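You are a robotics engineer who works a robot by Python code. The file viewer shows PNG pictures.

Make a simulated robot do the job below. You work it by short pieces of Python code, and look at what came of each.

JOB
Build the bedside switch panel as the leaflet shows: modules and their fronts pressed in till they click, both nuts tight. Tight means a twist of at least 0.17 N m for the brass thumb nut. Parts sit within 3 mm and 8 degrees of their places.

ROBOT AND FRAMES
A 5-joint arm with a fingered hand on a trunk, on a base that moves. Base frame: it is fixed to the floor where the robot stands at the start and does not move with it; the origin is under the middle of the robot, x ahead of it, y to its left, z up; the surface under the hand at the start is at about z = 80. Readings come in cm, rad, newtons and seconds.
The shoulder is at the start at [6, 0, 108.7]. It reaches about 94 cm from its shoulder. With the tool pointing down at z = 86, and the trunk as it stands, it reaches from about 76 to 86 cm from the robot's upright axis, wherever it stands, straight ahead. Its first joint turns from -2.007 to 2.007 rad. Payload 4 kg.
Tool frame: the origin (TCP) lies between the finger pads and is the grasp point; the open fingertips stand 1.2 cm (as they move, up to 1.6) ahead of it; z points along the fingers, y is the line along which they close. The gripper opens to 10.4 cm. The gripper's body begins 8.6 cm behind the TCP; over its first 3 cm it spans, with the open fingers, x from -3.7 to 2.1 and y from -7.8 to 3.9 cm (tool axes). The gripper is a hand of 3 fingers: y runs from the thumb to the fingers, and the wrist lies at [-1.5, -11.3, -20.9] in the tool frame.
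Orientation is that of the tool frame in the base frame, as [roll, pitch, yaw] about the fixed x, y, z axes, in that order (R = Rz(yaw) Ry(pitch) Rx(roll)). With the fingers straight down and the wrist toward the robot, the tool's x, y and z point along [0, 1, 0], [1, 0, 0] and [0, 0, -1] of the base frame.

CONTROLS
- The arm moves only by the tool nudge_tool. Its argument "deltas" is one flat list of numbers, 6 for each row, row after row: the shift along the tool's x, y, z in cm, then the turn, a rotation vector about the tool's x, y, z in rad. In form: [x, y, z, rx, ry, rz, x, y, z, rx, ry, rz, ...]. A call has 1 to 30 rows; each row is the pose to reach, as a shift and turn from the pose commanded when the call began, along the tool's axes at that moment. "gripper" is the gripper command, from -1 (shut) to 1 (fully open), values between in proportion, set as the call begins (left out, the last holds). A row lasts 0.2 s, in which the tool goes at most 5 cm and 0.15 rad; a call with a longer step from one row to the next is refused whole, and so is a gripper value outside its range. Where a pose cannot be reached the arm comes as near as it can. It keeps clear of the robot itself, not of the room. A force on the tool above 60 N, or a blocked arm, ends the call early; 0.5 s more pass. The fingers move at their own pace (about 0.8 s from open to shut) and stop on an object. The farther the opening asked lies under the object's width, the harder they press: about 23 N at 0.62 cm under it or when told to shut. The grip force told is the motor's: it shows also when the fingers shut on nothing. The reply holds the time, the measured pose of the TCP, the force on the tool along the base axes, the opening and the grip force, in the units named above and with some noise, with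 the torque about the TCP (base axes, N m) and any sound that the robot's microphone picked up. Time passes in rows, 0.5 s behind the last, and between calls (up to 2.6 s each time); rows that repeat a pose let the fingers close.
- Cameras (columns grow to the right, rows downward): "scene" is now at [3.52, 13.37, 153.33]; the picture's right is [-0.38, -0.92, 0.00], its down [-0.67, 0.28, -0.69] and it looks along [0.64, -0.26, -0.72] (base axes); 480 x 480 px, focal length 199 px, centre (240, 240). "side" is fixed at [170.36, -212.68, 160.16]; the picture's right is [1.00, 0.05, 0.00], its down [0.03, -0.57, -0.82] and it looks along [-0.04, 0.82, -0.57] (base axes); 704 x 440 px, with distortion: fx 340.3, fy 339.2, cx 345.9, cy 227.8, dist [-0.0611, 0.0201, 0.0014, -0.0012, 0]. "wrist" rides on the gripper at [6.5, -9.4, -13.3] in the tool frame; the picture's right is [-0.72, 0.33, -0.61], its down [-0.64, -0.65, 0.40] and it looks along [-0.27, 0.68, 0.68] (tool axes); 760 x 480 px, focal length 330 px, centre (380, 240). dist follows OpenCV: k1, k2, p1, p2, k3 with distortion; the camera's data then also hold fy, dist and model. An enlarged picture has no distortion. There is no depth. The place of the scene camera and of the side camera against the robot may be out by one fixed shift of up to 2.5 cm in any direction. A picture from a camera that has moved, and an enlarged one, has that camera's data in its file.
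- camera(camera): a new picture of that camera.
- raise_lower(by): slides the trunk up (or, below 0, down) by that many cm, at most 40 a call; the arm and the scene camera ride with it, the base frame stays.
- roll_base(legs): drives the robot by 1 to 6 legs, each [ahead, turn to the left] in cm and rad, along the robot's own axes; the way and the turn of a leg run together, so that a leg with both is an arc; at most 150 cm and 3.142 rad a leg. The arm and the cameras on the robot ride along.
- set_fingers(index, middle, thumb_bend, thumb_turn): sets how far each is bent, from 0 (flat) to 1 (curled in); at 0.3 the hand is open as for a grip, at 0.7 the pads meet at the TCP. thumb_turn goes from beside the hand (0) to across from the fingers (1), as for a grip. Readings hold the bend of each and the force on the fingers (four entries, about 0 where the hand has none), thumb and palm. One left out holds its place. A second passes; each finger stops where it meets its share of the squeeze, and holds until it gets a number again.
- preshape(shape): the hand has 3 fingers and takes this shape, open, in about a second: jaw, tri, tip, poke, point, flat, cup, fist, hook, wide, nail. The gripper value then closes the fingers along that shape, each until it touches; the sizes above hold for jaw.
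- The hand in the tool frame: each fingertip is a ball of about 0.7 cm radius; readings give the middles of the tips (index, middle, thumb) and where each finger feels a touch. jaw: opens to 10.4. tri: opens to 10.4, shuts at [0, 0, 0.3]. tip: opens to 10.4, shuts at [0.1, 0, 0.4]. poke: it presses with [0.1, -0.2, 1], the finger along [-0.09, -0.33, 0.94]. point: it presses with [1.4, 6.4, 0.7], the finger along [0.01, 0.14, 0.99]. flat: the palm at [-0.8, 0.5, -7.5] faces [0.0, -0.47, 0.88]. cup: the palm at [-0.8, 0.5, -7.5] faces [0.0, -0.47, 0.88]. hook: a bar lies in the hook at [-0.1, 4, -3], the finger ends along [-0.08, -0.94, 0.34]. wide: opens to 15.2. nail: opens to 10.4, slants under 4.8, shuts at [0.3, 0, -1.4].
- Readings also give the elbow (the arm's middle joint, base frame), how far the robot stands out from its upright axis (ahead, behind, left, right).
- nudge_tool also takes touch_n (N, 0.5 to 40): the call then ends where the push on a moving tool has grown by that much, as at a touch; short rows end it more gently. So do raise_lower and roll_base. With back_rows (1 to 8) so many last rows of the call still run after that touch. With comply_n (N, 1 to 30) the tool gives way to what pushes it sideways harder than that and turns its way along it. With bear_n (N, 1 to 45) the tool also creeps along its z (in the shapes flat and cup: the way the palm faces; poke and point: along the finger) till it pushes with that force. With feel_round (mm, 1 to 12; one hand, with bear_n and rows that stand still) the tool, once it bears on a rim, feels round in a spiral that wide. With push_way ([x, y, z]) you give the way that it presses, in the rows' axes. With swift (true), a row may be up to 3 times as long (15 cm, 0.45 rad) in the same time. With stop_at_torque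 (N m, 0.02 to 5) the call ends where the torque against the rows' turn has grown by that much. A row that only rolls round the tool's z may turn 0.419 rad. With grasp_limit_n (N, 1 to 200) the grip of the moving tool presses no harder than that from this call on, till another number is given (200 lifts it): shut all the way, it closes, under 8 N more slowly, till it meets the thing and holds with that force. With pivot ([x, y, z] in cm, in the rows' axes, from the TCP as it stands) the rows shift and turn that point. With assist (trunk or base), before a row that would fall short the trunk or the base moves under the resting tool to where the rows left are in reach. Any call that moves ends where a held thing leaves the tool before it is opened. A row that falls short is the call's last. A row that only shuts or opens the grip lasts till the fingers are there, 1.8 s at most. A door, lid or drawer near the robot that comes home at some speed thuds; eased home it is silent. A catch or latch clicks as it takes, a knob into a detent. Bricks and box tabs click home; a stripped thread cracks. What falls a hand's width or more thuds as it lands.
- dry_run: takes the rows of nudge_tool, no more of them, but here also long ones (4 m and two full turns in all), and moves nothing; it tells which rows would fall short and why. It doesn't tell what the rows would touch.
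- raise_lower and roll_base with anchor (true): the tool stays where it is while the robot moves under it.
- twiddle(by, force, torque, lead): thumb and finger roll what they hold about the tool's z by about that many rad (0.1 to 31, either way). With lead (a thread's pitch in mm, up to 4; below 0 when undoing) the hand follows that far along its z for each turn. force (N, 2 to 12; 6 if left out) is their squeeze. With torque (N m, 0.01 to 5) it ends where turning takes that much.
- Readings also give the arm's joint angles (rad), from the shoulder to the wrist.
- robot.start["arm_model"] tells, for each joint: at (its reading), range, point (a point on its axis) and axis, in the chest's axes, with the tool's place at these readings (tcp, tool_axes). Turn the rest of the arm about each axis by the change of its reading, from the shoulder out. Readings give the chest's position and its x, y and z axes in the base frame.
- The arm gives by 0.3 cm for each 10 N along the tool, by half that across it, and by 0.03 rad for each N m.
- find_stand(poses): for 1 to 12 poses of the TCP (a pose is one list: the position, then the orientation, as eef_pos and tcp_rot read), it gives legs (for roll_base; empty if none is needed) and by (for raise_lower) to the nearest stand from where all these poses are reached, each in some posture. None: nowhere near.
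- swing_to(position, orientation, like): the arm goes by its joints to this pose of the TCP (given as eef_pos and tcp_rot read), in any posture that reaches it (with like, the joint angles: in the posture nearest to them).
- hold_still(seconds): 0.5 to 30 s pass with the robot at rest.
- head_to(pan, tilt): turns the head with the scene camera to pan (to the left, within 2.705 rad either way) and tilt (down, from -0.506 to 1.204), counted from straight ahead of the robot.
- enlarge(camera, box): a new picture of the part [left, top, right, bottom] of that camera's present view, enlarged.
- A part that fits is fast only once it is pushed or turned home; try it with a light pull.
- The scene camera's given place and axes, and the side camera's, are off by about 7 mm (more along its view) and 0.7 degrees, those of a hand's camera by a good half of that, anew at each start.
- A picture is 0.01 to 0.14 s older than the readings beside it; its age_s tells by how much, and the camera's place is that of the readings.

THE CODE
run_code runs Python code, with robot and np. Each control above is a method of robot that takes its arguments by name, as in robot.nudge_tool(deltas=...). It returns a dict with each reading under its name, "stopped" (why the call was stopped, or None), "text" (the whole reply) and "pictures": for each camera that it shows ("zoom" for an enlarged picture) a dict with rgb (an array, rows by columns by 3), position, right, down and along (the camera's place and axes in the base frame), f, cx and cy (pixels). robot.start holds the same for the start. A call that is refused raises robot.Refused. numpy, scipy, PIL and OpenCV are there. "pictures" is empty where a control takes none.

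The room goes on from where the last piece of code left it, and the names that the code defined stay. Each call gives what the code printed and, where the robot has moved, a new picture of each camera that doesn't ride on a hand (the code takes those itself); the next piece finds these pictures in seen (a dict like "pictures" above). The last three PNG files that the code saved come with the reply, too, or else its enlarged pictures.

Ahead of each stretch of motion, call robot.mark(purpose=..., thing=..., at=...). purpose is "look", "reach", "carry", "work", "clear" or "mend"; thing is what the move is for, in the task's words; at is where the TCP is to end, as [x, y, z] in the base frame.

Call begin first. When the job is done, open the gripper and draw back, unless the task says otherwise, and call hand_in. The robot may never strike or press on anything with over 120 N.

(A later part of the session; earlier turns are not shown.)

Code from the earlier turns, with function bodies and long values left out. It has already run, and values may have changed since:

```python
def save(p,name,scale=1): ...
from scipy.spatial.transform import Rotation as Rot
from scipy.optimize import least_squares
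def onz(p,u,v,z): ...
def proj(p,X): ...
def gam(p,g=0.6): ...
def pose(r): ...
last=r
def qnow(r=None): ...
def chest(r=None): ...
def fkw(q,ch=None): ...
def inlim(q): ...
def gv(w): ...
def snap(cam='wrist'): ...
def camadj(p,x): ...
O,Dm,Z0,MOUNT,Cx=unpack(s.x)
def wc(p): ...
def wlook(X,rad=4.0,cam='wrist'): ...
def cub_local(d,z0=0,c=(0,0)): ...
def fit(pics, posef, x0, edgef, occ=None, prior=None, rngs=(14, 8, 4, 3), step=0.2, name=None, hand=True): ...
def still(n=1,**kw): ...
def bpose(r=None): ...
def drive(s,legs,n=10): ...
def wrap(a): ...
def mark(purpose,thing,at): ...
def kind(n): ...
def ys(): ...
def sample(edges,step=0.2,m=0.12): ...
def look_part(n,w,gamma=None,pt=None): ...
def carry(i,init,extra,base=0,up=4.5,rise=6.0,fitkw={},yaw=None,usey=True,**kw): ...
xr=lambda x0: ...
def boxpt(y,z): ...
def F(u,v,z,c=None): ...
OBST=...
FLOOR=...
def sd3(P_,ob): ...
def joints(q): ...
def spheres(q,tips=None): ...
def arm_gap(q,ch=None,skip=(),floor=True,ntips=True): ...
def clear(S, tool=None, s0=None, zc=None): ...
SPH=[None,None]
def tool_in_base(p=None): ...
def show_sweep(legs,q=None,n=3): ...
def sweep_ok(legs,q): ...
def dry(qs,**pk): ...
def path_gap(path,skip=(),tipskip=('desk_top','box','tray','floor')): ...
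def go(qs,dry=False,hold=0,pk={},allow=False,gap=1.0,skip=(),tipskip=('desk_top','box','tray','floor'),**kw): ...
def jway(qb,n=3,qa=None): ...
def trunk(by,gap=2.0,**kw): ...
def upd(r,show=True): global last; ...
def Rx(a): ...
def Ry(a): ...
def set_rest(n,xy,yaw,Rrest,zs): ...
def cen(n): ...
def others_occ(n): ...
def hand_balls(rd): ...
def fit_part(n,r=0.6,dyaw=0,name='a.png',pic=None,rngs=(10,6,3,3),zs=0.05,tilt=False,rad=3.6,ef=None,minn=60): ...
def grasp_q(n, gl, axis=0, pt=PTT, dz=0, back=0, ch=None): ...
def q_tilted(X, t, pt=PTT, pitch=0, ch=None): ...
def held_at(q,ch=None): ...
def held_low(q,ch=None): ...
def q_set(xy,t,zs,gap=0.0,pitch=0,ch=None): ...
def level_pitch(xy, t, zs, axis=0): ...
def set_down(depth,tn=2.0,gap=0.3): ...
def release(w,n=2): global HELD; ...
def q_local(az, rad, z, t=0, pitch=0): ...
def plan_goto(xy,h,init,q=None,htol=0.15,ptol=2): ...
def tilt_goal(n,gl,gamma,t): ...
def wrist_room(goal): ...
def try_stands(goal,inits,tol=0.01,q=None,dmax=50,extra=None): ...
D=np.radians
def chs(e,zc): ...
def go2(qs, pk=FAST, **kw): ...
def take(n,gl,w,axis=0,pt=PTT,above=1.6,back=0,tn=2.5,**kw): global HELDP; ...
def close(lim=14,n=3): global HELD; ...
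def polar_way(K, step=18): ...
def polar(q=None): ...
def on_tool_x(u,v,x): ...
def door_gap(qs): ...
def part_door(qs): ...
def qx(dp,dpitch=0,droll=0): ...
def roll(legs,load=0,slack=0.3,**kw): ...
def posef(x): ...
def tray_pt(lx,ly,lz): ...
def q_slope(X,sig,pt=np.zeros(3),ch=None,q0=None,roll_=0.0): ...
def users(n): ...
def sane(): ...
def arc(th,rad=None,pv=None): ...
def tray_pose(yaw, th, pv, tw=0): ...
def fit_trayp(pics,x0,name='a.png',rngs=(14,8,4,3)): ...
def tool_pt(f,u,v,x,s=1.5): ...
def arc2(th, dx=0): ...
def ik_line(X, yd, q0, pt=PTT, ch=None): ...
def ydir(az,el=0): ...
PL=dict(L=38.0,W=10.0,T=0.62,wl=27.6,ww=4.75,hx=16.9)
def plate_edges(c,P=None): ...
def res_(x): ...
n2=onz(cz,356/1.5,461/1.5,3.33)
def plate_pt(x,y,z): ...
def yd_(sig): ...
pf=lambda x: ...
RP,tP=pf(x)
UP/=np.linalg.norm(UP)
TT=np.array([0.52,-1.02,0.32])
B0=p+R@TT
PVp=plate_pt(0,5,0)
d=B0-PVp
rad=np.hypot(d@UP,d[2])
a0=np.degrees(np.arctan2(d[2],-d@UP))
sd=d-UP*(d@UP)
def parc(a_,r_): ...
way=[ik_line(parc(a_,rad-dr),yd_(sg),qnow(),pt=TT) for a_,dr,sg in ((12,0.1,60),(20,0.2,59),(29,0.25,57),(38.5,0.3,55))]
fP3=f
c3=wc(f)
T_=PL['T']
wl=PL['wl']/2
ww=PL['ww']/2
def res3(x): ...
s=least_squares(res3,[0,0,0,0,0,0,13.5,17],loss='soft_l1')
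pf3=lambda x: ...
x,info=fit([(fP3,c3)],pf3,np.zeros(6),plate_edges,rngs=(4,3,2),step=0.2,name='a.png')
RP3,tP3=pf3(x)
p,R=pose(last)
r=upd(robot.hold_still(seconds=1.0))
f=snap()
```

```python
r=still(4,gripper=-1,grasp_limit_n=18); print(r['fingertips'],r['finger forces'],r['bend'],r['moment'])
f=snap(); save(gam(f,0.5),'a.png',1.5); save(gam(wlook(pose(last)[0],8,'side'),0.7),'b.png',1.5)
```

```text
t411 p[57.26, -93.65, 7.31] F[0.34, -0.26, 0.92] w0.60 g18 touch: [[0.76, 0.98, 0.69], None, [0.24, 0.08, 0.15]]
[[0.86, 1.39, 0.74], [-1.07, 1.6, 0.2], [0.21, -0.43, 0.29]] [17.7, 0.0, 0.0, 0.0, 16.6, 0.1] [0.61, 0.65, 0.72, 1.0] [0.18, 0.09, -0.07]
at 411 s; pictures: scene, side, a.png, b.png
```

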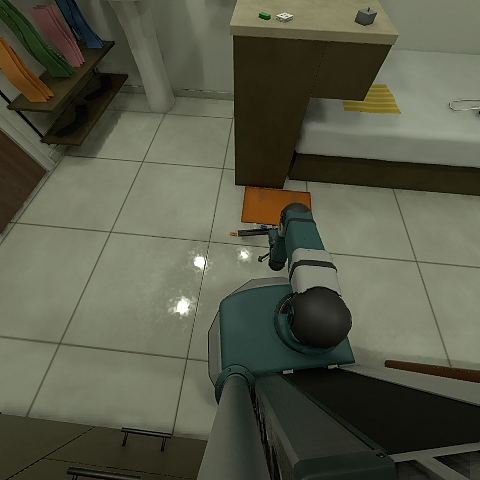

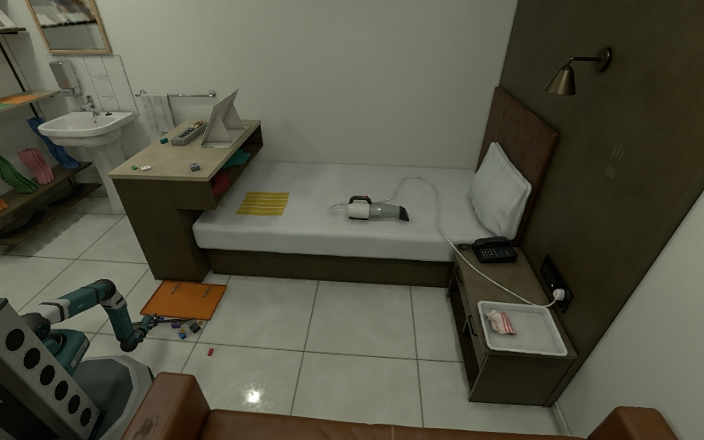

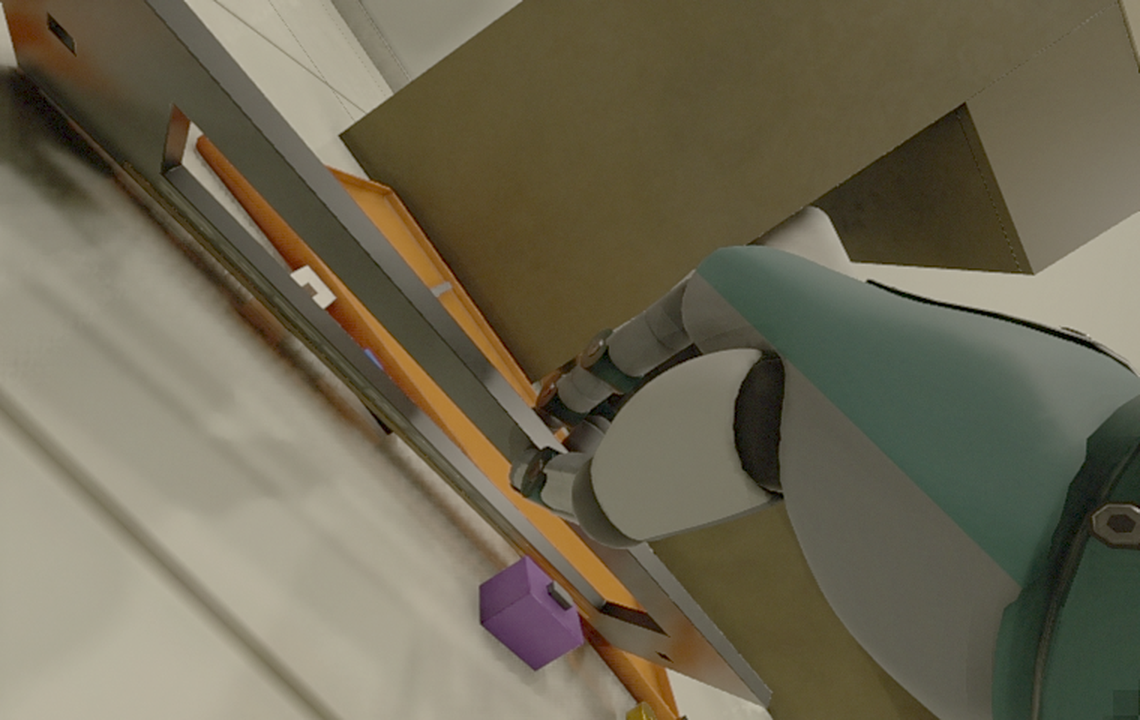

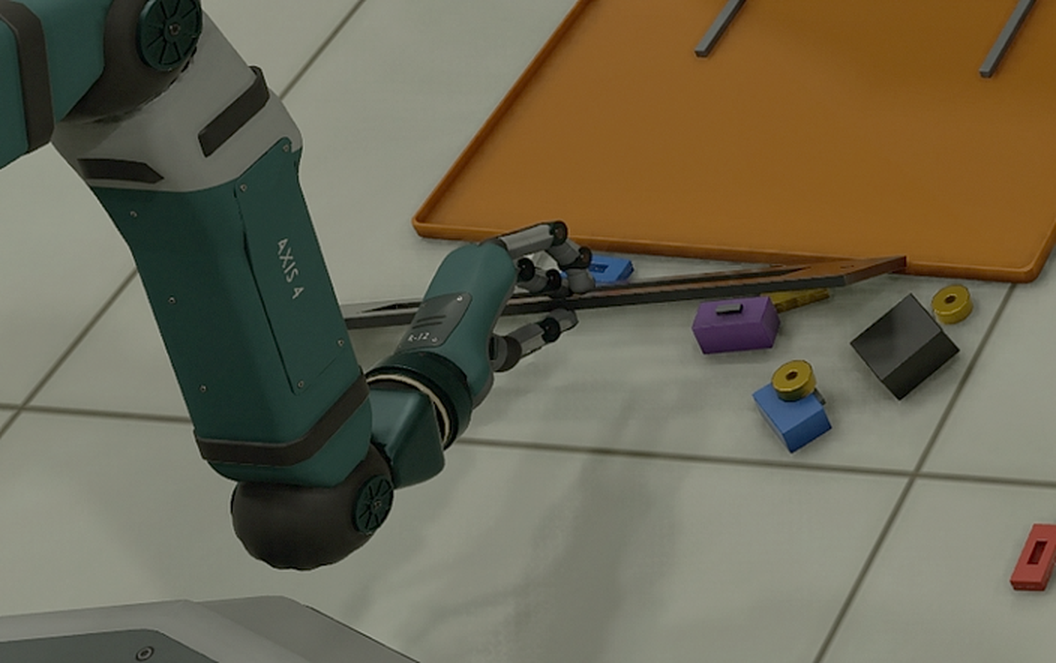

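```python
q0=qnow(); p0=fkw(q0)[0]
way=[qx([0,0.4,1.5],0.06),qx([0,1.0,4.0],0.12),qx([0,1.5,9],0.16)]
r=go(way,pk=dict(vmax=1.5,wmax=0.04,vend=0.5,acc=0.15,blend=0.8),gap=0.0,skip=('pile','tray'),hold=1); print(r['fingertips'],r['finger forces'],r['moment'])
f=snap(); save(gam(f,0.5),'a.png',1.5); save(gam(wlook(pose(last)[0]-[0,0,5],16,'side'),0.7),'b.png',1.5)
```

```text
t415 p[57.12, -92.05, 16.12] F[-0.1, 0.0, -1.9] w0.70 g18 touch: [[0.77, 0.99, 0.57], [-1.08, 1.33, 0.05], [0.25, 0.33, 0.19]]
[[0.74, 1.25, 0.58], [-1.07, 1.82, 0.26], [0.27, -0.15, 0.18]] [14.7, 2.7, 0.1, 0.1, 18.0, 0.1] [-0.02, -0.01, 0.01]
at 415 s; pictures: scene, side, a.png, b.png
```

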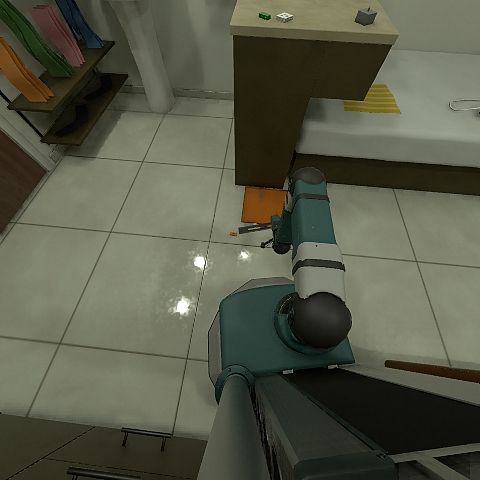

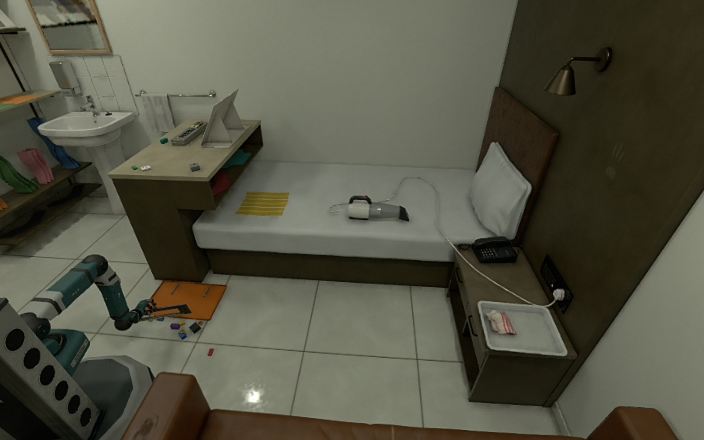

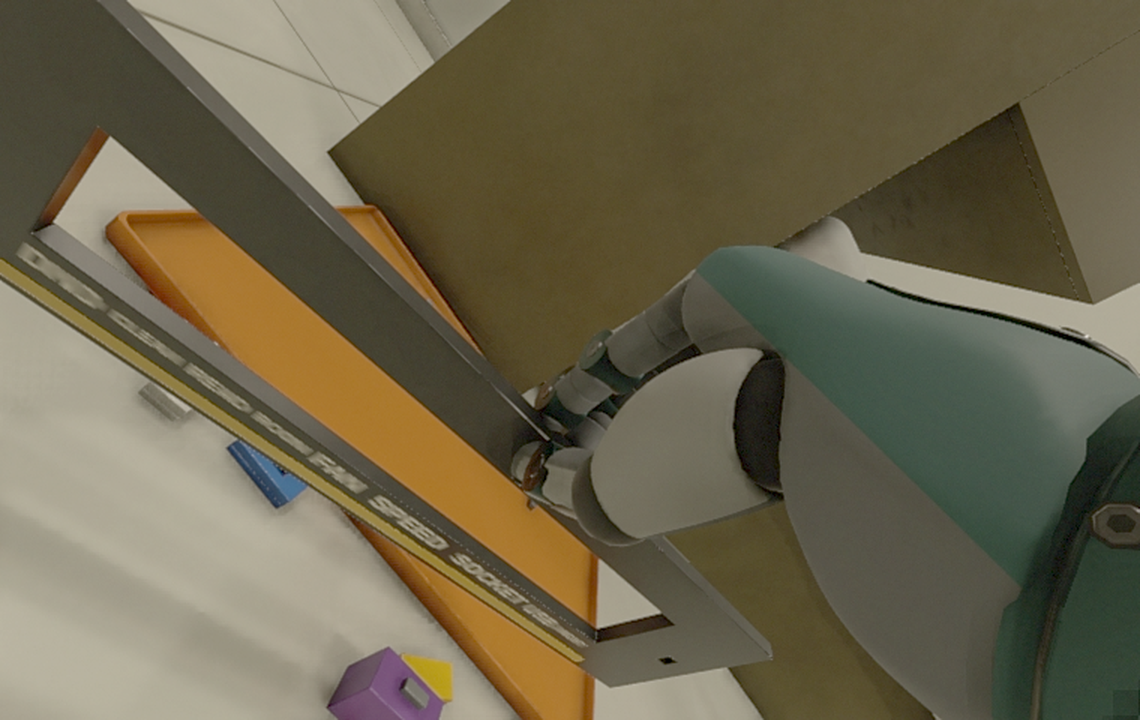

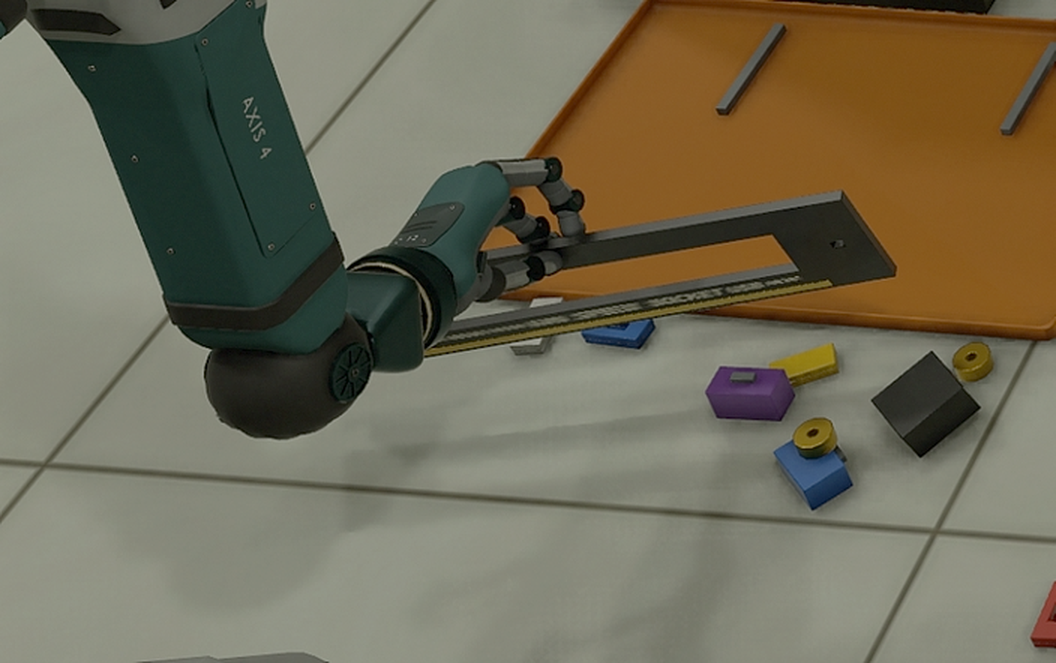

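```python
fP4=f; c4=wc(f); p,R=pose(last); print(PL)
def res4(x):
    Rw=Rot.from_rotvec(x[3:6]).as_matrix()@RP@Rx(-D(65)); t=p+[0,0,-3]+x[:3]; wl,L,hx,ww=x[6:10]; o=[]
    for X,uv in (([L,-5,0],(768,660)),([L,5,0],(610,686)),([wl,-ww,0],(674,624)),([wl,ww,0],(597,641)),([-wl,-ww,0],(100,127)),([-wl,ww,0],(30,233)),([hx,0,0],(667,660))): o+=list(proj(c4,Rw@np.array(X)+t)[0]-np.array(uv)/1.5)
    for y,z,uv in ((-5,0,(100,0)),(-5,0,(540,436)),(5,0,(0,279)),(5,0,(400,542))):
        a_,b_=proj(c4,np.array([[-5,y,z],[5,y,z]])@Rw.T+t); d=(b_-a_)/np.linalg.norm(b_-a_); e_=np.array(uv)/1.5-a_; o.append(d[0]*e_[1]-d[1]*e_[0])
    return np.r_[o,(ww-2.34)*30]
s=least_squares(res4,[0,0,0,0,0,0,13.7,19,17,2.34],loss='soft_l1'); print(s.x.round(2),s.fun.round(1))
Rw=Rot.from_rotvec(s.x[3:6]).as_matrix()@RP@Rx(-D(65)); tw=p+[0,0,-3]+s.x[:3]
HELD=dict(n='plate',R=R.T@Rw,t=R.T@(tw-p)); print(HELD['R'].round(2),HELD['t'].round(2)); print((((np.array(last['fingertips'])@R.T+p)-tw)@Rw).round(2))
print('tray',[onz(c4,u/1.5,v/1.5,1.2).round(1) for u,v in ((120,212),(376,205),(597,600),(400,565))])
s_=wlook(np.array([62,-72,1]),30,'side'); save(gam(s_,0.7),'a.png',1.5); print(kind('plate'))
```

```text
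{'L': 38.0, 'W': 10.0, 'T': 0.62, 'wl': np.float64(26.91248410455586), 'ww': np.float64(4.678303833091925), 'hx': np.float64(16.92804343921556)}
[-0.62  1.36 -1.5  -0.03 -0.01  0.03 14.11 19.72 17.73  2.35] [ 0.4 -0.3  0.3 -0.8 -0.1  0.8 -0.6  0.1  0.4  0.5 -0.3 -1.4  0.  -0.1 -0.5  0.8  0.2 -1.5  0.3]
[[-0.97  0.21  0.13]
 [ 0.07 -0.25  0.97]
 [ 0.23  0.95  0.23]] [ 1.47 -0.68  4.45]
[[-0.05 -4.3   0.88]
 [ 1.68 -5.12  1.13]
 [ 0.21 -4.42 -0.62]]
tray [array([ 38.1, -82. ,   1.2]), array([ 39.1, -53.1,   1.2]), array([ 83.8, -67.8,   1.2]), array([ 62. , -83.9,   1.2])]
plate
at 415 s; pictures: a.png
```

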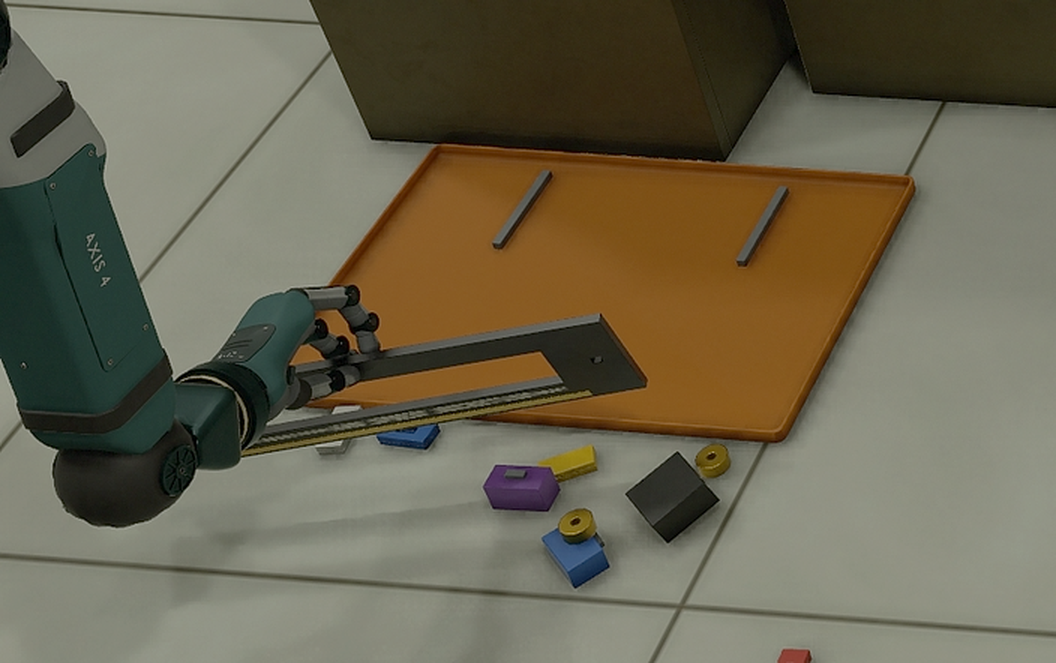

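```python
HELD['t']=HELD['t']*0.96+np.array([0.25,0,-0.2])
OBST['tray']=([(38,-82.2),(83,-86),(84.5,-57),(39,-53)],0,1.5); OBST['desk_body']=([(31.9,-52.0),(65.4,-52.8),(67,45),(34.3,46)],0,77)
OBST.pop('pile'); FLOOR.update(blue=(72,-96),orangeF=(33.5,-92.5),black=(79,-91),whiteF=(46.5,-88),purple=(65,-89.5))
def q_plate(X,ang,ch=None,q0=None):
    # middle of the plate's free long edge at X, long axis level, plate turned by ang (90 = hanging straight, more = leaning away)
    ch=ch or chest()
    def f(q):
        Rw,tw=held_at(q,ch); E=tw+Rw@[0,4.9,0.3]; u=np.cross([0,0,1.],Rw[:,0]); u/=np.linalg.norm(u)
        return np.r_[E-X,30*Rw[2,0],30*wrap(np.arctan2(-Rw[2,1],Rw[:,1]@u)-D(ang))]
    s=least_squares(f,qnow() if q0 is None else q0); assert np.linalg.norm(s.fun)<0.02 and inlim(s.x),(s.fun.round(2),s.x.round(2)); return s.x
for e in ([52,-128,D(95)],[46,-130,D(100)],[56,-131,D(90)]):
  for zc in (65.7,60):
    ch=chs(np.array(e),zc)
    for ang in (100,135):
        try:
            q=q_plate(np.array([53,-79,1.0]),ang,ch); Rw,tw=held_at(q,ch); print(e[:2],zc,ang,q.round(2),'axis az %.0f'%np.degrees(np.arctan2(Rw[1,0],Rw[0,0])),fkw(q,ch)[0].round(1),arm_gap(q,ch))
        except AssertionError as ex: print(e,zc,ang,'no')
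```

```text
[52, -128] 65.7 100 [ 0.14  1.47  1.88 -0.96 -0.34] axis az 17 [ 53.5 -78.   10.3] (3.5, 'own base', 'wrist')
[52, -128] 65.7 135 [-0.06  1.44  1.57 -0.13 -1.19] axis az 72 [ 47.5 -76.5   8.1] (4.5, 'tray', 'index')
[52, -128] 60 100 [ 0.14  1.3   2.03 -0.94 -0.34] axis az 17 [ 53.5 -78.   10.3] (3.5, 'own base', 'wrist')
[52, -128] 60 135 [-0.06  1.28  1.72 -0.12 -1.19] axis az 72 [ 47.5 -76.5   8.1] (4.5, 'tray', 'index')
[46, -130] 65.7 100 [ 0.37  1.46  1.8  -0.88 -0.34] axis az 9 [ 53.6 -78.1  10.3] (5.9, 'own base', 'wrist')
[46, -130] 65.7 135 [ 0.18  1.47  1.47 -0.05 -1.19] axis az 64 [ 48.  -75.7   8.1] (4.5, 'tray', 'index')
[46, -130] 60 100 [ 0.37  1.29  1.96 -0.87 -0.34] axis az 9 [ 53.6 -78.1  10.3] (5.9, 'own base', 'wrist')
[46, -130] 60 135 [ 0.18  1.3   1.62 -0.04 -1.19] axis az 64 [ 48.  -75.7   8.1] (4.5, 'tray', 'index')
[56, -131] 65.7 100 [-0.05  1.46  1.8  -0.87 -0.34] axis az 22 [ 53.4 -78.   10.3] (6.5, 'own base', 'wrist')
[56, -131] 65.7 135 [-0.23  1.47  1.46 -0.04 -1.19] axis az 77 [ 47.3 -77.    8.1] (4.5, 'tray', 'index')
[56, -131] 60 100 [-0.05  1.29  1.95 -0.86 -0.34] axis az 22 [ 53.4 -78.   10.3] (6.5, 'own base', 'wrist')
[56, -131] 60 135 [-0.23  1.31  1.61 -0.03 -1.19] axis az 77 [ 47.3 -77.    8.1] (4.5, 'tray', 'index')
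at 415 s; pictures: none, as the robot has not moved
```

```python
PCp=np.array([0.45,0.55,0.35]); CPL=cub_local([38,9.8,0.62])
LOADS=np.array([np.r_[HELD['t']+HELD['R']@[x_,y_,0.3],2.6] for x_ in np.linspace(-17,17,8) for y_ in (-2.5,2.5)]); SPH[1]=None
legs=None
for init in ([[22,0.3]],[[10,0.5],[13,-0.5]]):
    legs=plan_goto([49.5,-129],D(105),init,htol=0.45,ptol=1.0,q=q_local(D(-20),47,25,t=0,pitch=D(-5)))
    if legs: break
e=drive(bpose(),legs)[-1]; ch=chs(e,chest()[0][2]); TGT=np.array([54,-75.5])
qr=q_slope(np.r_[TGT,25],D(85),pt=PCp,ch=ch); print(qr.round(2),arm_gap(qr),arm_gap(qr,ch))
Rw,tw=held_at(qr,ch); print(Rw.round(2),(CPL@Rw.T+tw).round(1)[4:]); go([qr],dry=True); show_sweep(legs,qr,2)
```

```text
legs [[22.09, 0.3321]] viol -0.000 end [  50.4 -129.4] 118
[ 0.67  1.01  2.11 -0.71  0.  ] (10.4, 'own base', 'flange') (10.4, 'own base', 'flange')
[[ 0.97 -0.23  0.04]
 [-0.07 -0.13  0.99]
 [-0.22 -0.96 -0.14]] [[ 70.  -78.2  12.2]
 [ 33.1 -75.4  20.7]
 [ 35.3 -74.1  30.2]
 [ 72.3 -76.9  21.7]]
10 (4.6, 'own base', 'wrist') every row is in reach
  base   57.6 -150.2   99  tool   78.6 -101.1 (10.4, 'own base', 'flange')
  base   54.9 -139.5  109  tool   67.5  -87.6 (10.4, 'own base', 'flange')
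  base   50.4 -129.4  118  tool   54.3  -76.1 (10.4, 'own base', 'flange')
at 415 s; pictures: scene, side
```

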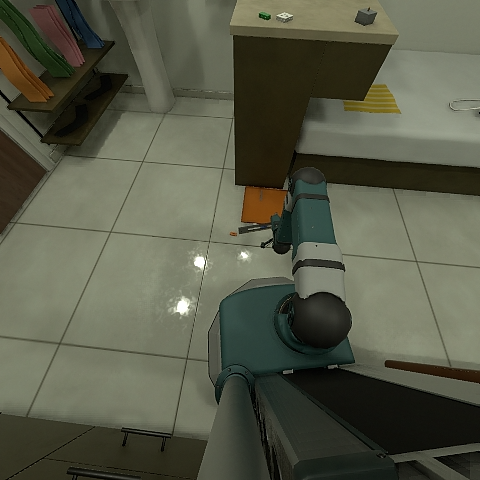

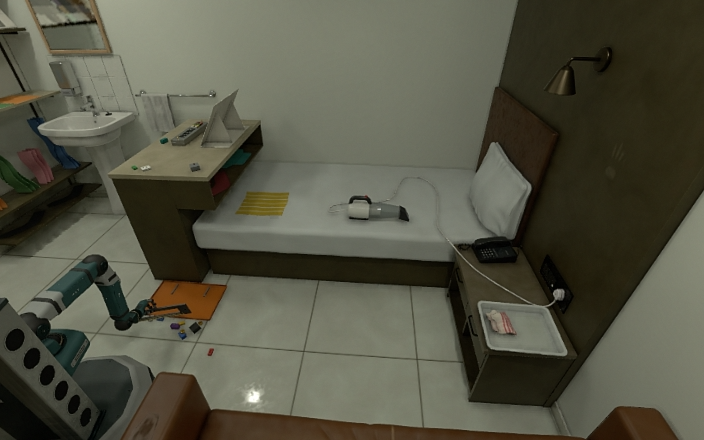

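```python
mark('mend','cover plate',[54,-72,7])
qr=q_slope(np.r_[TGT,23],D(85),pt=PCp,ch=ch); go([qr],pk=dict(vmax=3.5,wmax=0.09,acc=0.8))
roll(legs,load=1.6)
LOADS=np.zeros((0,4)); SPH[1]=None
TGT=np.array([54.6,-75.7]); w1=q_slope(np.r_[TGT,13.6],D(85),pt=PCp); w2=q_slope(np.r_[TGT,9.9],D(85),pt=PCp)
r=go([w1],pk=dict(vmax=2.5,vend=0.5,acc=0.6)); r=go([w2],pk=dict(vmax=0.5,vend=0.2,acc=0.3),touch_n=5); print(r['fingertips'],r['finger forces'],r['moment'])
f=snap(); save(gam(f,0.6),'a.png',1.5); save(gam(wlook(np.array([55,-75,5]),24,'side'),0.7),'b.png',1.5)
```

```text
t418 p[78.6, -101.24, 23.36] F[-0.1, 0.0, -1.1] w0.71 g18 touch: [[0.84, 1.12, 0.52], [-1.04, 1.07, 0.05], [0.53, 0.29, 0.19]]
t420 p[54.26, -76.15, 23.4] F[-0.5, 0.3, -0.9] w0.75 g19 touch: [[0.77, 1.12, 0.38], [-1.11, 1.1, 0.08], [0.35, 0.31, 0.12]]
base [  50.33 -129.45] 118.4 planned [  50.45 -129.48] 118.5 read [50.73, -129.52, 2.063]
t422 p[54.99, -76.4, 13.82] F[0.6, 0.6, -0.6] w0.75 g18 touch: [[0.85, 1.11, 0.38], [-1.15, 1.19, 0.03], [0.46, 0.39, 0.08]]
t424 p[55.0, -76.09, 10.43] F[-0.8, -0.8, 2.6] w0.74 g18 touch: [[0.61, 1.16, 0.41], [-1.14, 1.18, 0.0], [0.23, 0.35, 0.19]]
[[0.61, 1.33, 0.62], [-1.1, 1.67, 0.17], [0.18, -0.05, 0.02]] [14.7, 3.2, 0.0, 0.0, 18.1, 0.0] [0.01, -0.05, 0.02]
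at 424 s; pictures: scene, side, a.png, b.png
```

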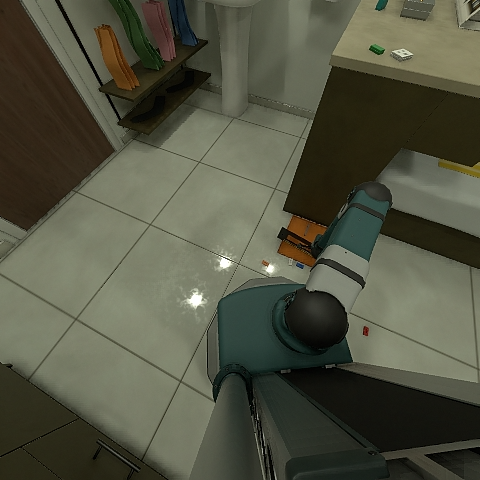

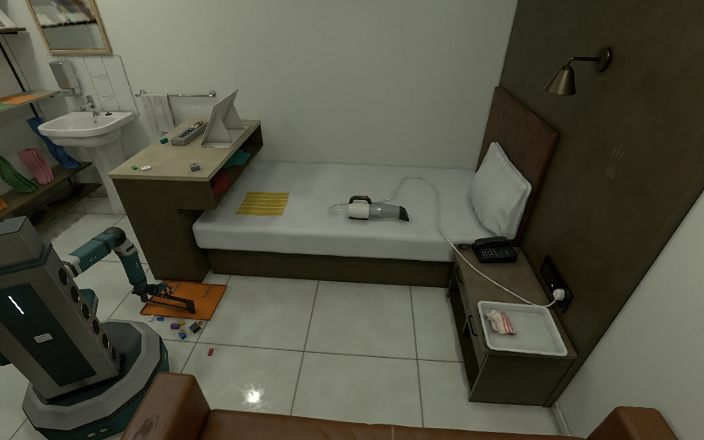

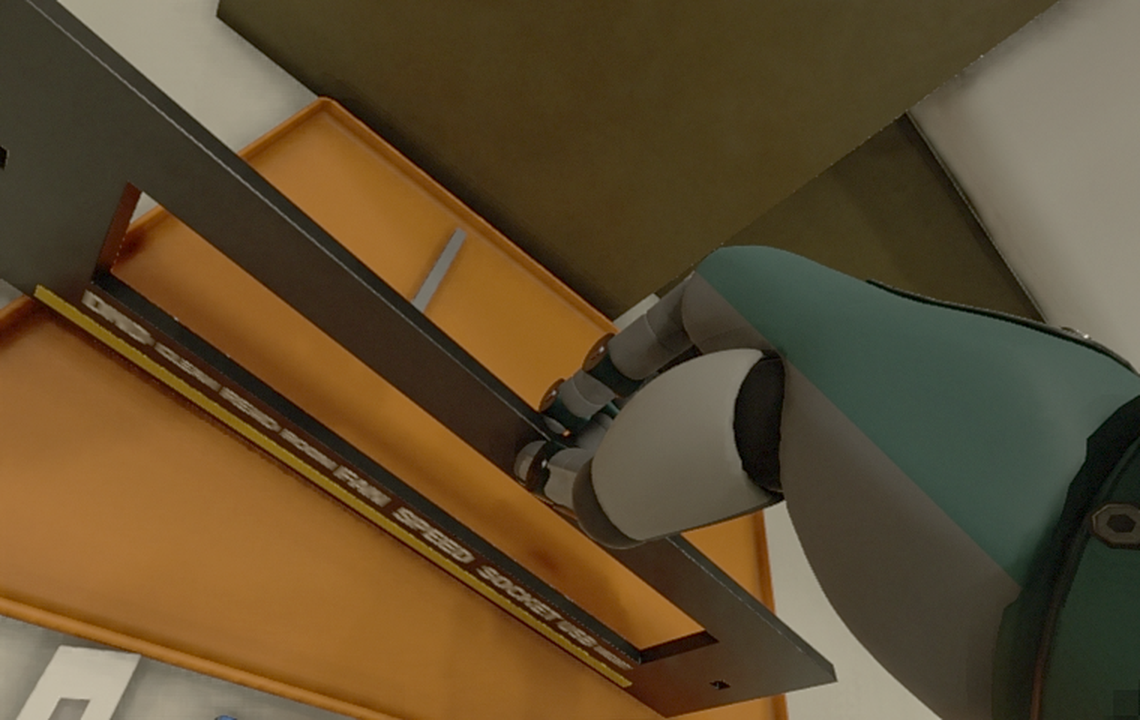

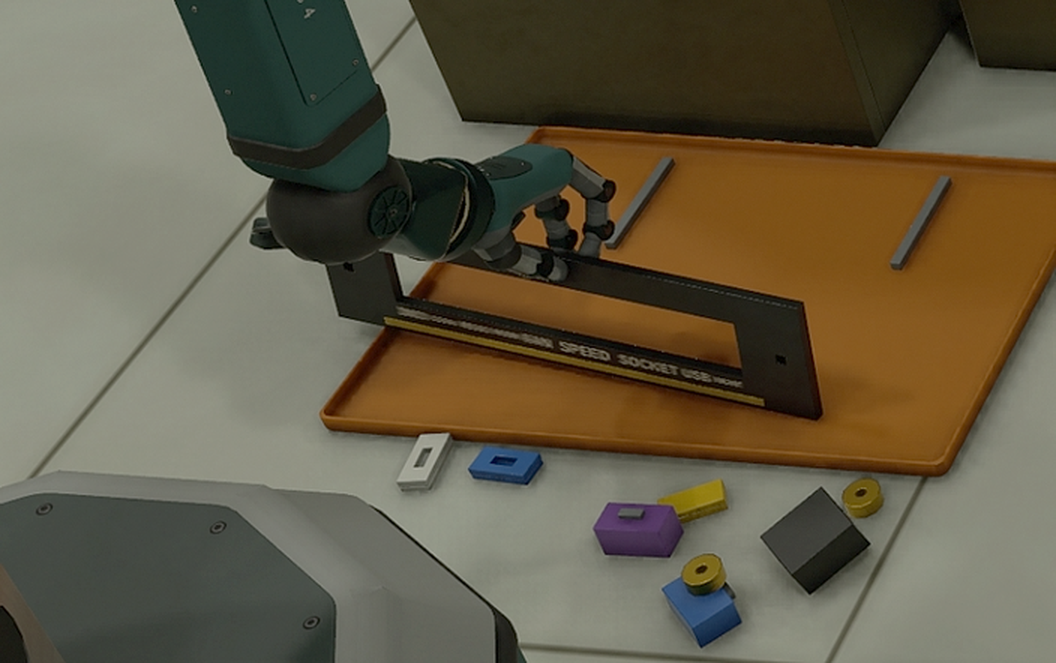

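```python
c=wc(f); BR=onz(c,667/1.5,715/1.5,0.3); BL=onz(c,35/1.5,297/1.5,1.2); ed_=(BR-BL)/np.linalg.norm(BR-BL); print(BL,BR,np.degrees(np.arctan2(ed_[1],ed_[0])))
p,R=pose(last); C0=p+R@PCp; PV=BL+ed_*((C0-BL)@ed_); U=np.cross([0,0,1.],ed_); U/=np.linalg.norm(U); d=C0-PV; RAD=np.linalg.norm(d); a0=np.degrees(np.arctan2(d[2],-d@U)); print(PV,RAD,a0,'arm az',np.degrees(np.arctan2(R[1,1],R[0,1])))
def parc(a_,r_): return PV+r_*(-np.cos(D(a_))*U+np.sin(D(a_))*np.array([0,0,1.]))
way=[q_slope(parc(a_,RAD+0.12)+[0,0.8*(a_-a0)/40,0],D(s_),pt=PCp) for a_,s_ in ((a0+8,93),(a0+16,101),(a0+24,108),(a0+32,115),(138,121))]
print([arm_gap(q) for q in way],way[-1].round(2),dry(way))
```

```text
[ 38.434 -74.053   1.2  ] [ 72.611 -79.755   0.3  ] -9.471595978401865
[ 54.209 -76.685   0.785] 9.439735818775045 97.9447163960799 arm az 79.48091579969753
[(7.4, 'tray', 'index'), (6.8, 'tray', 'index'), (6.1, 'tray', 'index'), (5.2, 'tray', 'index'), (4.2, 'tray', 'index')] [ 0.67  1.67  0.88  0.49 -0.  ] every row is in reach
at 424 s; pictures: scene, side
```

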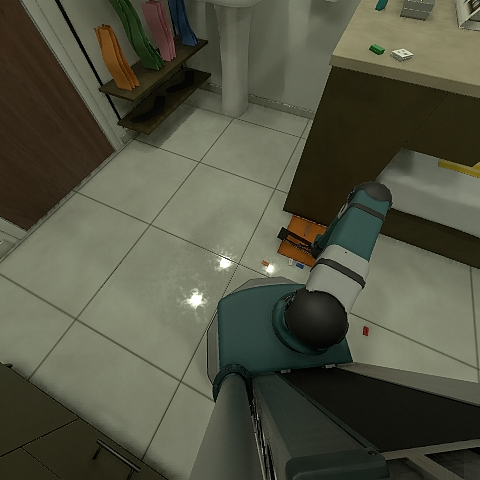

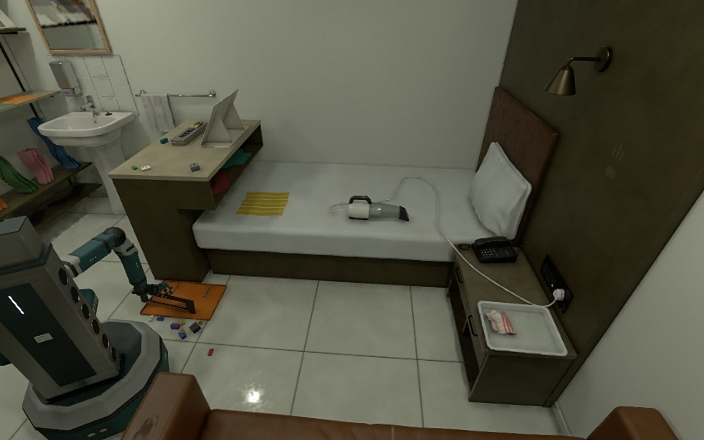

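```python
way=[q_slope(parc(a_,RAD+0.05)+[0,0.5*(a_-a0)/49,0],D(s_),pt=PCp) for a_,s_ in ((a0+8,93),(a0+16,101),(a0+24,109),(a0+32,116),(138,123),(147,130))]
print(way[-1].round(2),arm_gap(way[-1]))
r=go(way,pk=dict(vmax=1.4,wmax=0.06,vend=0.3,acc=0.3,blend=0.6),gap=0.5); print(r['fingertips'],r['finger forces'])
f=snap(); save(gam(f,0.6),'a.png',1.5); save(gam(wlook(np.array([55,-73,4]),22,'side'),0.7),'b.png',1.5)
```

```text
Traceback (most recent call last):
  File "code180", line 1, in <module>
    way=[q_slope(parc(a_,RAD+0.05)+[0,0.5*(a_-a0)/49,0],D(s_),pt=PCp) for a_,s_ in ((a0+8,93),(a0+16,101),(a0+24,109),(a0+32,116),(138,123),(147,130))]
         ~~~~~~~^^^^^^^^^^^^^^^^^^^^^^^^^^^^^^^^^^^^^^^^^^^^^^^^^^^^^
  File "code144", line 6, in q_slope
    s=least_squares(f,q0); assert np.linalg.norm(s.fun)<0.02 and inlim(s.x),(s.fun,s.x); return s.x
                                  ^^^^^^^^^^^^^^^^^^^^^^^^^^^^^^^^^^^^^^^^^
AssertionError: (array([-0.061, -0.43 ,  0.256, -0.383,  0.031]), array([0.674, 1.995, 0.215, 0.972, 0.001]))
at 424 s; pictures: none, as the robot has not moved
```

```python
way=[q_slope(parc(a_,RAD+0.05)+[0,0.3*(a_-a0)/46,0],D(s_),pt=PCp) for a_,s_ in ((a0+8,93),(a0+16,101),(a0+24,108),(a0+32,114),(137,119),(144,122))]
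print(way[-1].round(2),arm_gap(way[-1]))
r=go(way,pk=dict(vmax=1.4,wmax=0.06,vend=0.3,acc=0.3,blend=0.6),gap=0.5); print(r['fingertips'],r['finger forces'])
f=snap(); save(gam(f,0.6),'a.png',1.5); save(gam(wlook(np.array([55,-73,4]),22,'side'),0.7),'b.png',1.5)
```

```text
[0.67 1.71 0.8  0.54 0.  ] (3.4, 'tray', 'index')
t427 p[55.94, -69.06, 6.93] F[-0.7, 0.5, 2.7] w0.81 g18 touch: [[0.56, 1.37, -0.25], [-1.09, 1.43, 0.05], [0.16, 0.31, 0.27]]
[[0.49, 1.37, 0.73], [-1.12, 1.83, 0.21], [0.18, -0.05, 0.02]] [17.6, 4.6, 0.0, 0.0, 24.6, 0.0]
at 427 s; pictures: scene, side, a.png, b.png
```

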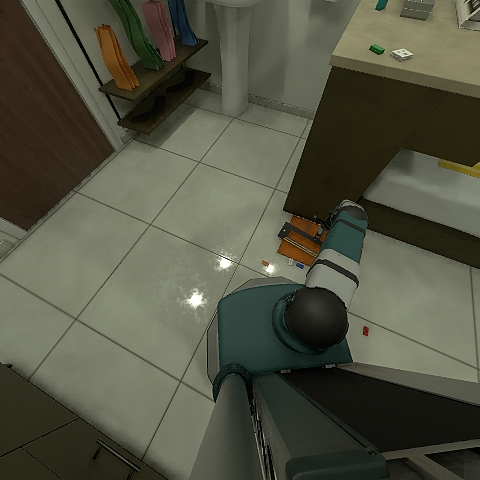

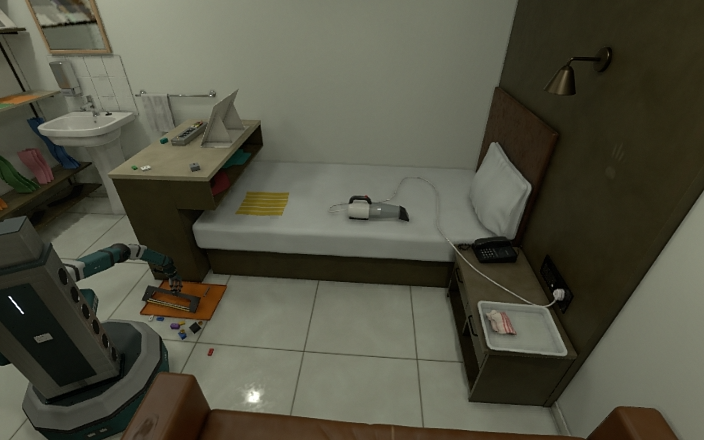

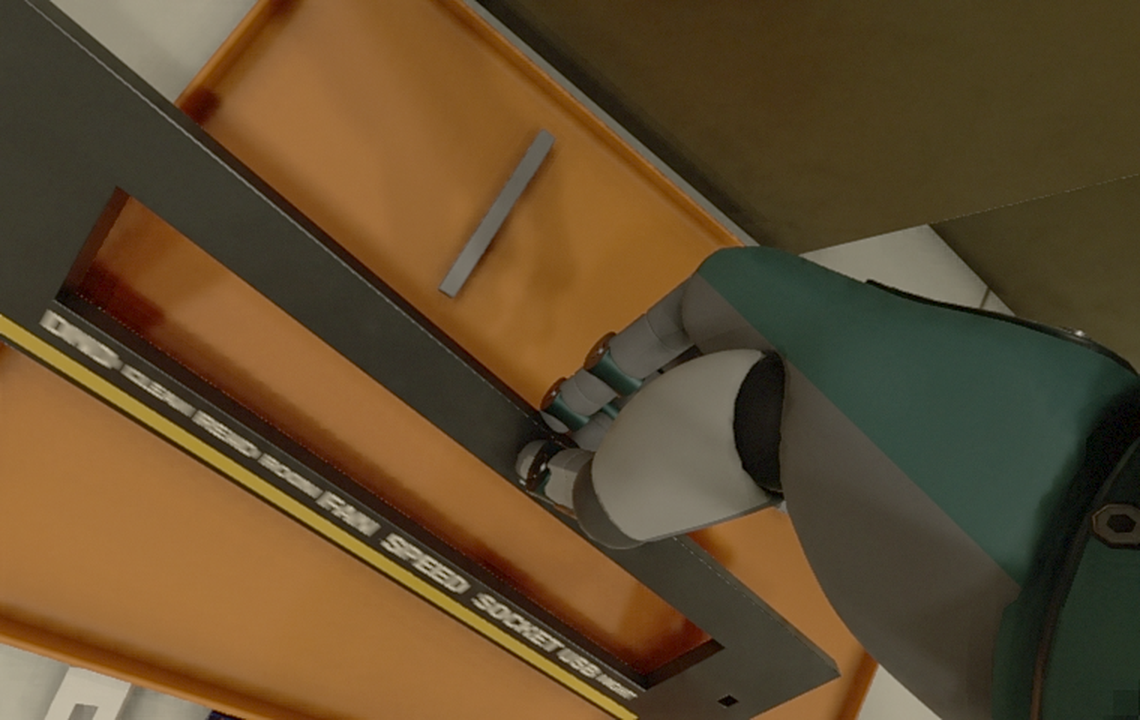

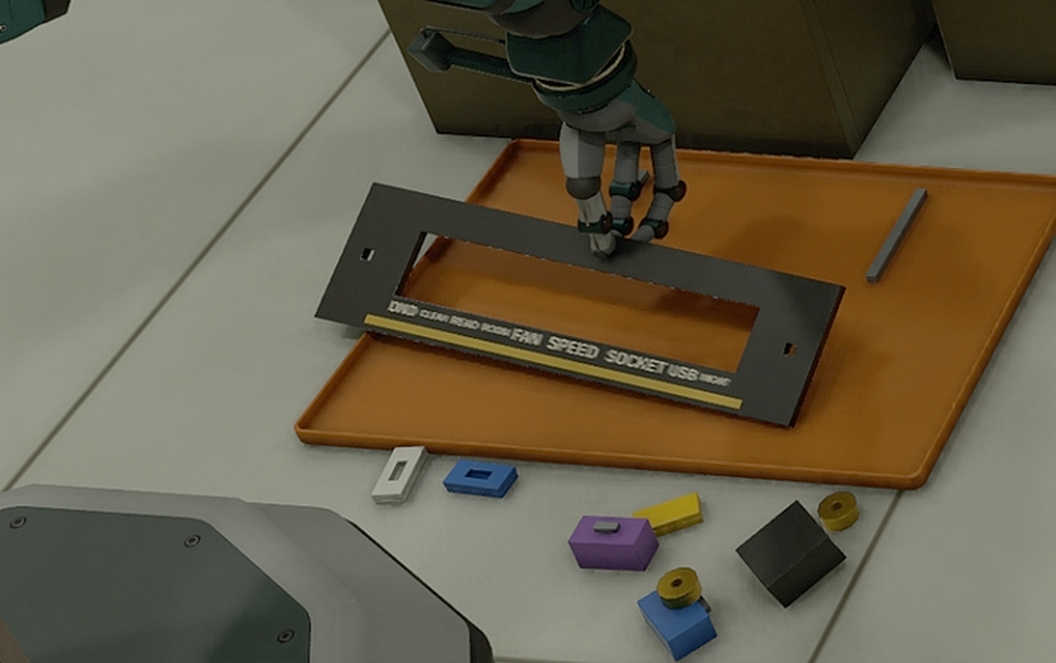

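```python
HELD=None; r=still(4,gripper=gv(6.0)); print(r.get('heard'),r['fingertips'],r['finger forces'])
f=snap(); save(gam(f,0.6),'a.png',1.5); save(gam(wlook(np.array([58,-80,2]),28,'side'),0.7),'b.png',1.5)
```

```text
t430 p[55.94, -69.06, 6.92] F[0.06, 0.18, 0.22] w6.04 g0
None [[0.59, 3.71, 0.41], [-1.12, 3.75, 0.32], [-0.01, -3.82, 0.24]] [0.0, 0.1, 0.0, 0.0, 0.1, 0.0]
at 430 s; pictures: scene, side, a.png, b.png
```

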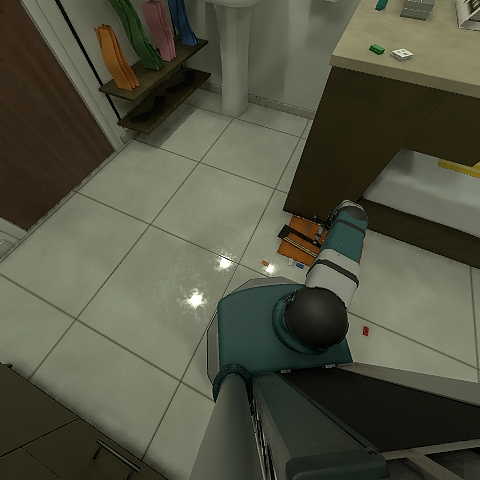

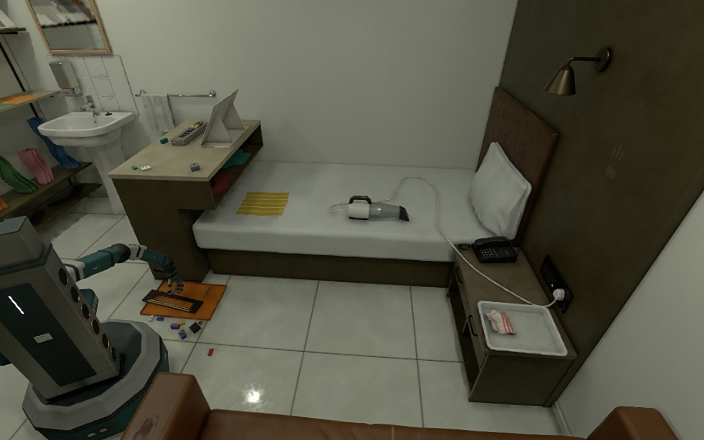

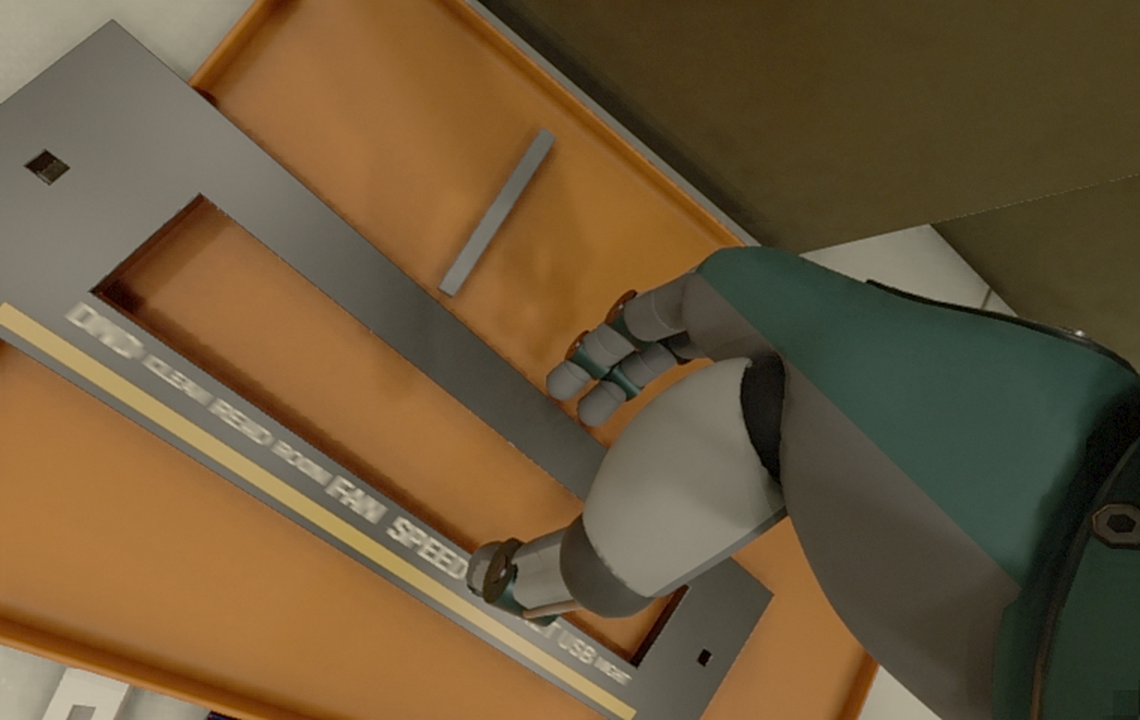

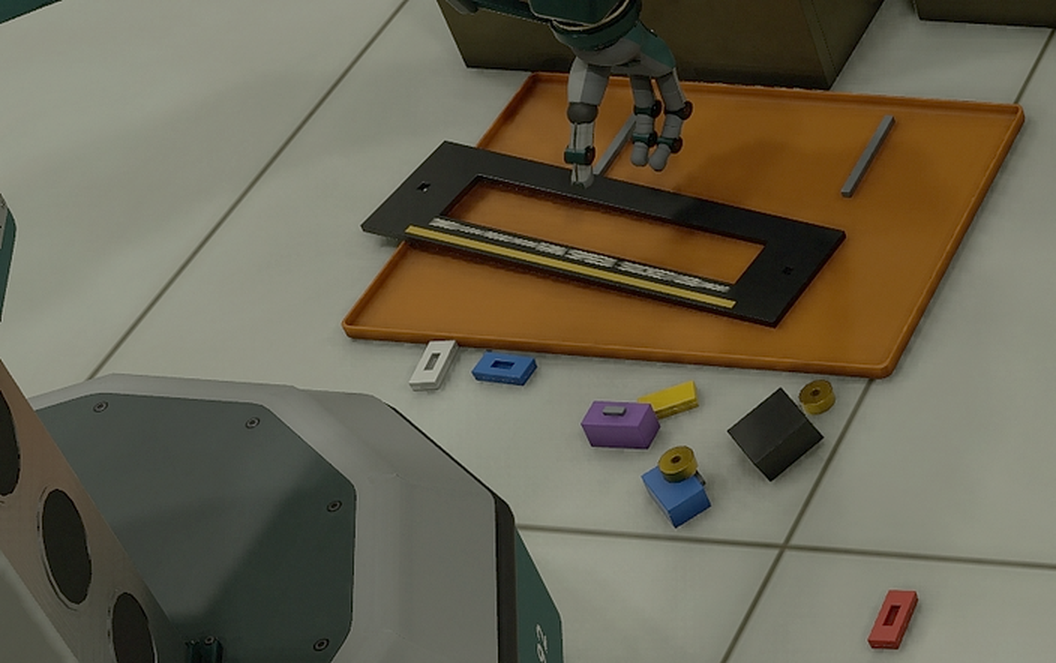

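```python
fPL=f; c=wc(f); A_,B_=onz(c,112/1.5,19/1.5,1.95),onz(c,773/1.5,595/1.5,0.95); print('plate far corners',A_,B_,np.linalg.norm(B_-A_),'holes',np.linalg.norm(onz(c,47/1.5,167/1.5,1.9)-onz(c,705/1.5,657/1.5,1.0)))
OBST['plate']=([(33.2,-73.5),(72,-80.2),(73.6,-70),(34.9,-63.3)],0,2.1)
sZ=wlook(np.array([70,-94,1]),24,'side'); cS=camadj(sZ,Cx['D']); save(gam(sZ,0.6),'a.png',2)
print(proj(cS,np.array([cen('purple')+[0,0,1.7],n2]))*2)
```

```text
plate far corners [ 36.299 -62.89    1.95 ] [ 74.138 -69.928   0.95 ] 38.50098610108086 holes 34.655084488631196
[[718.492 290.614]
 [799.269 374.082]]
at 430 s; pictures: a.png
```

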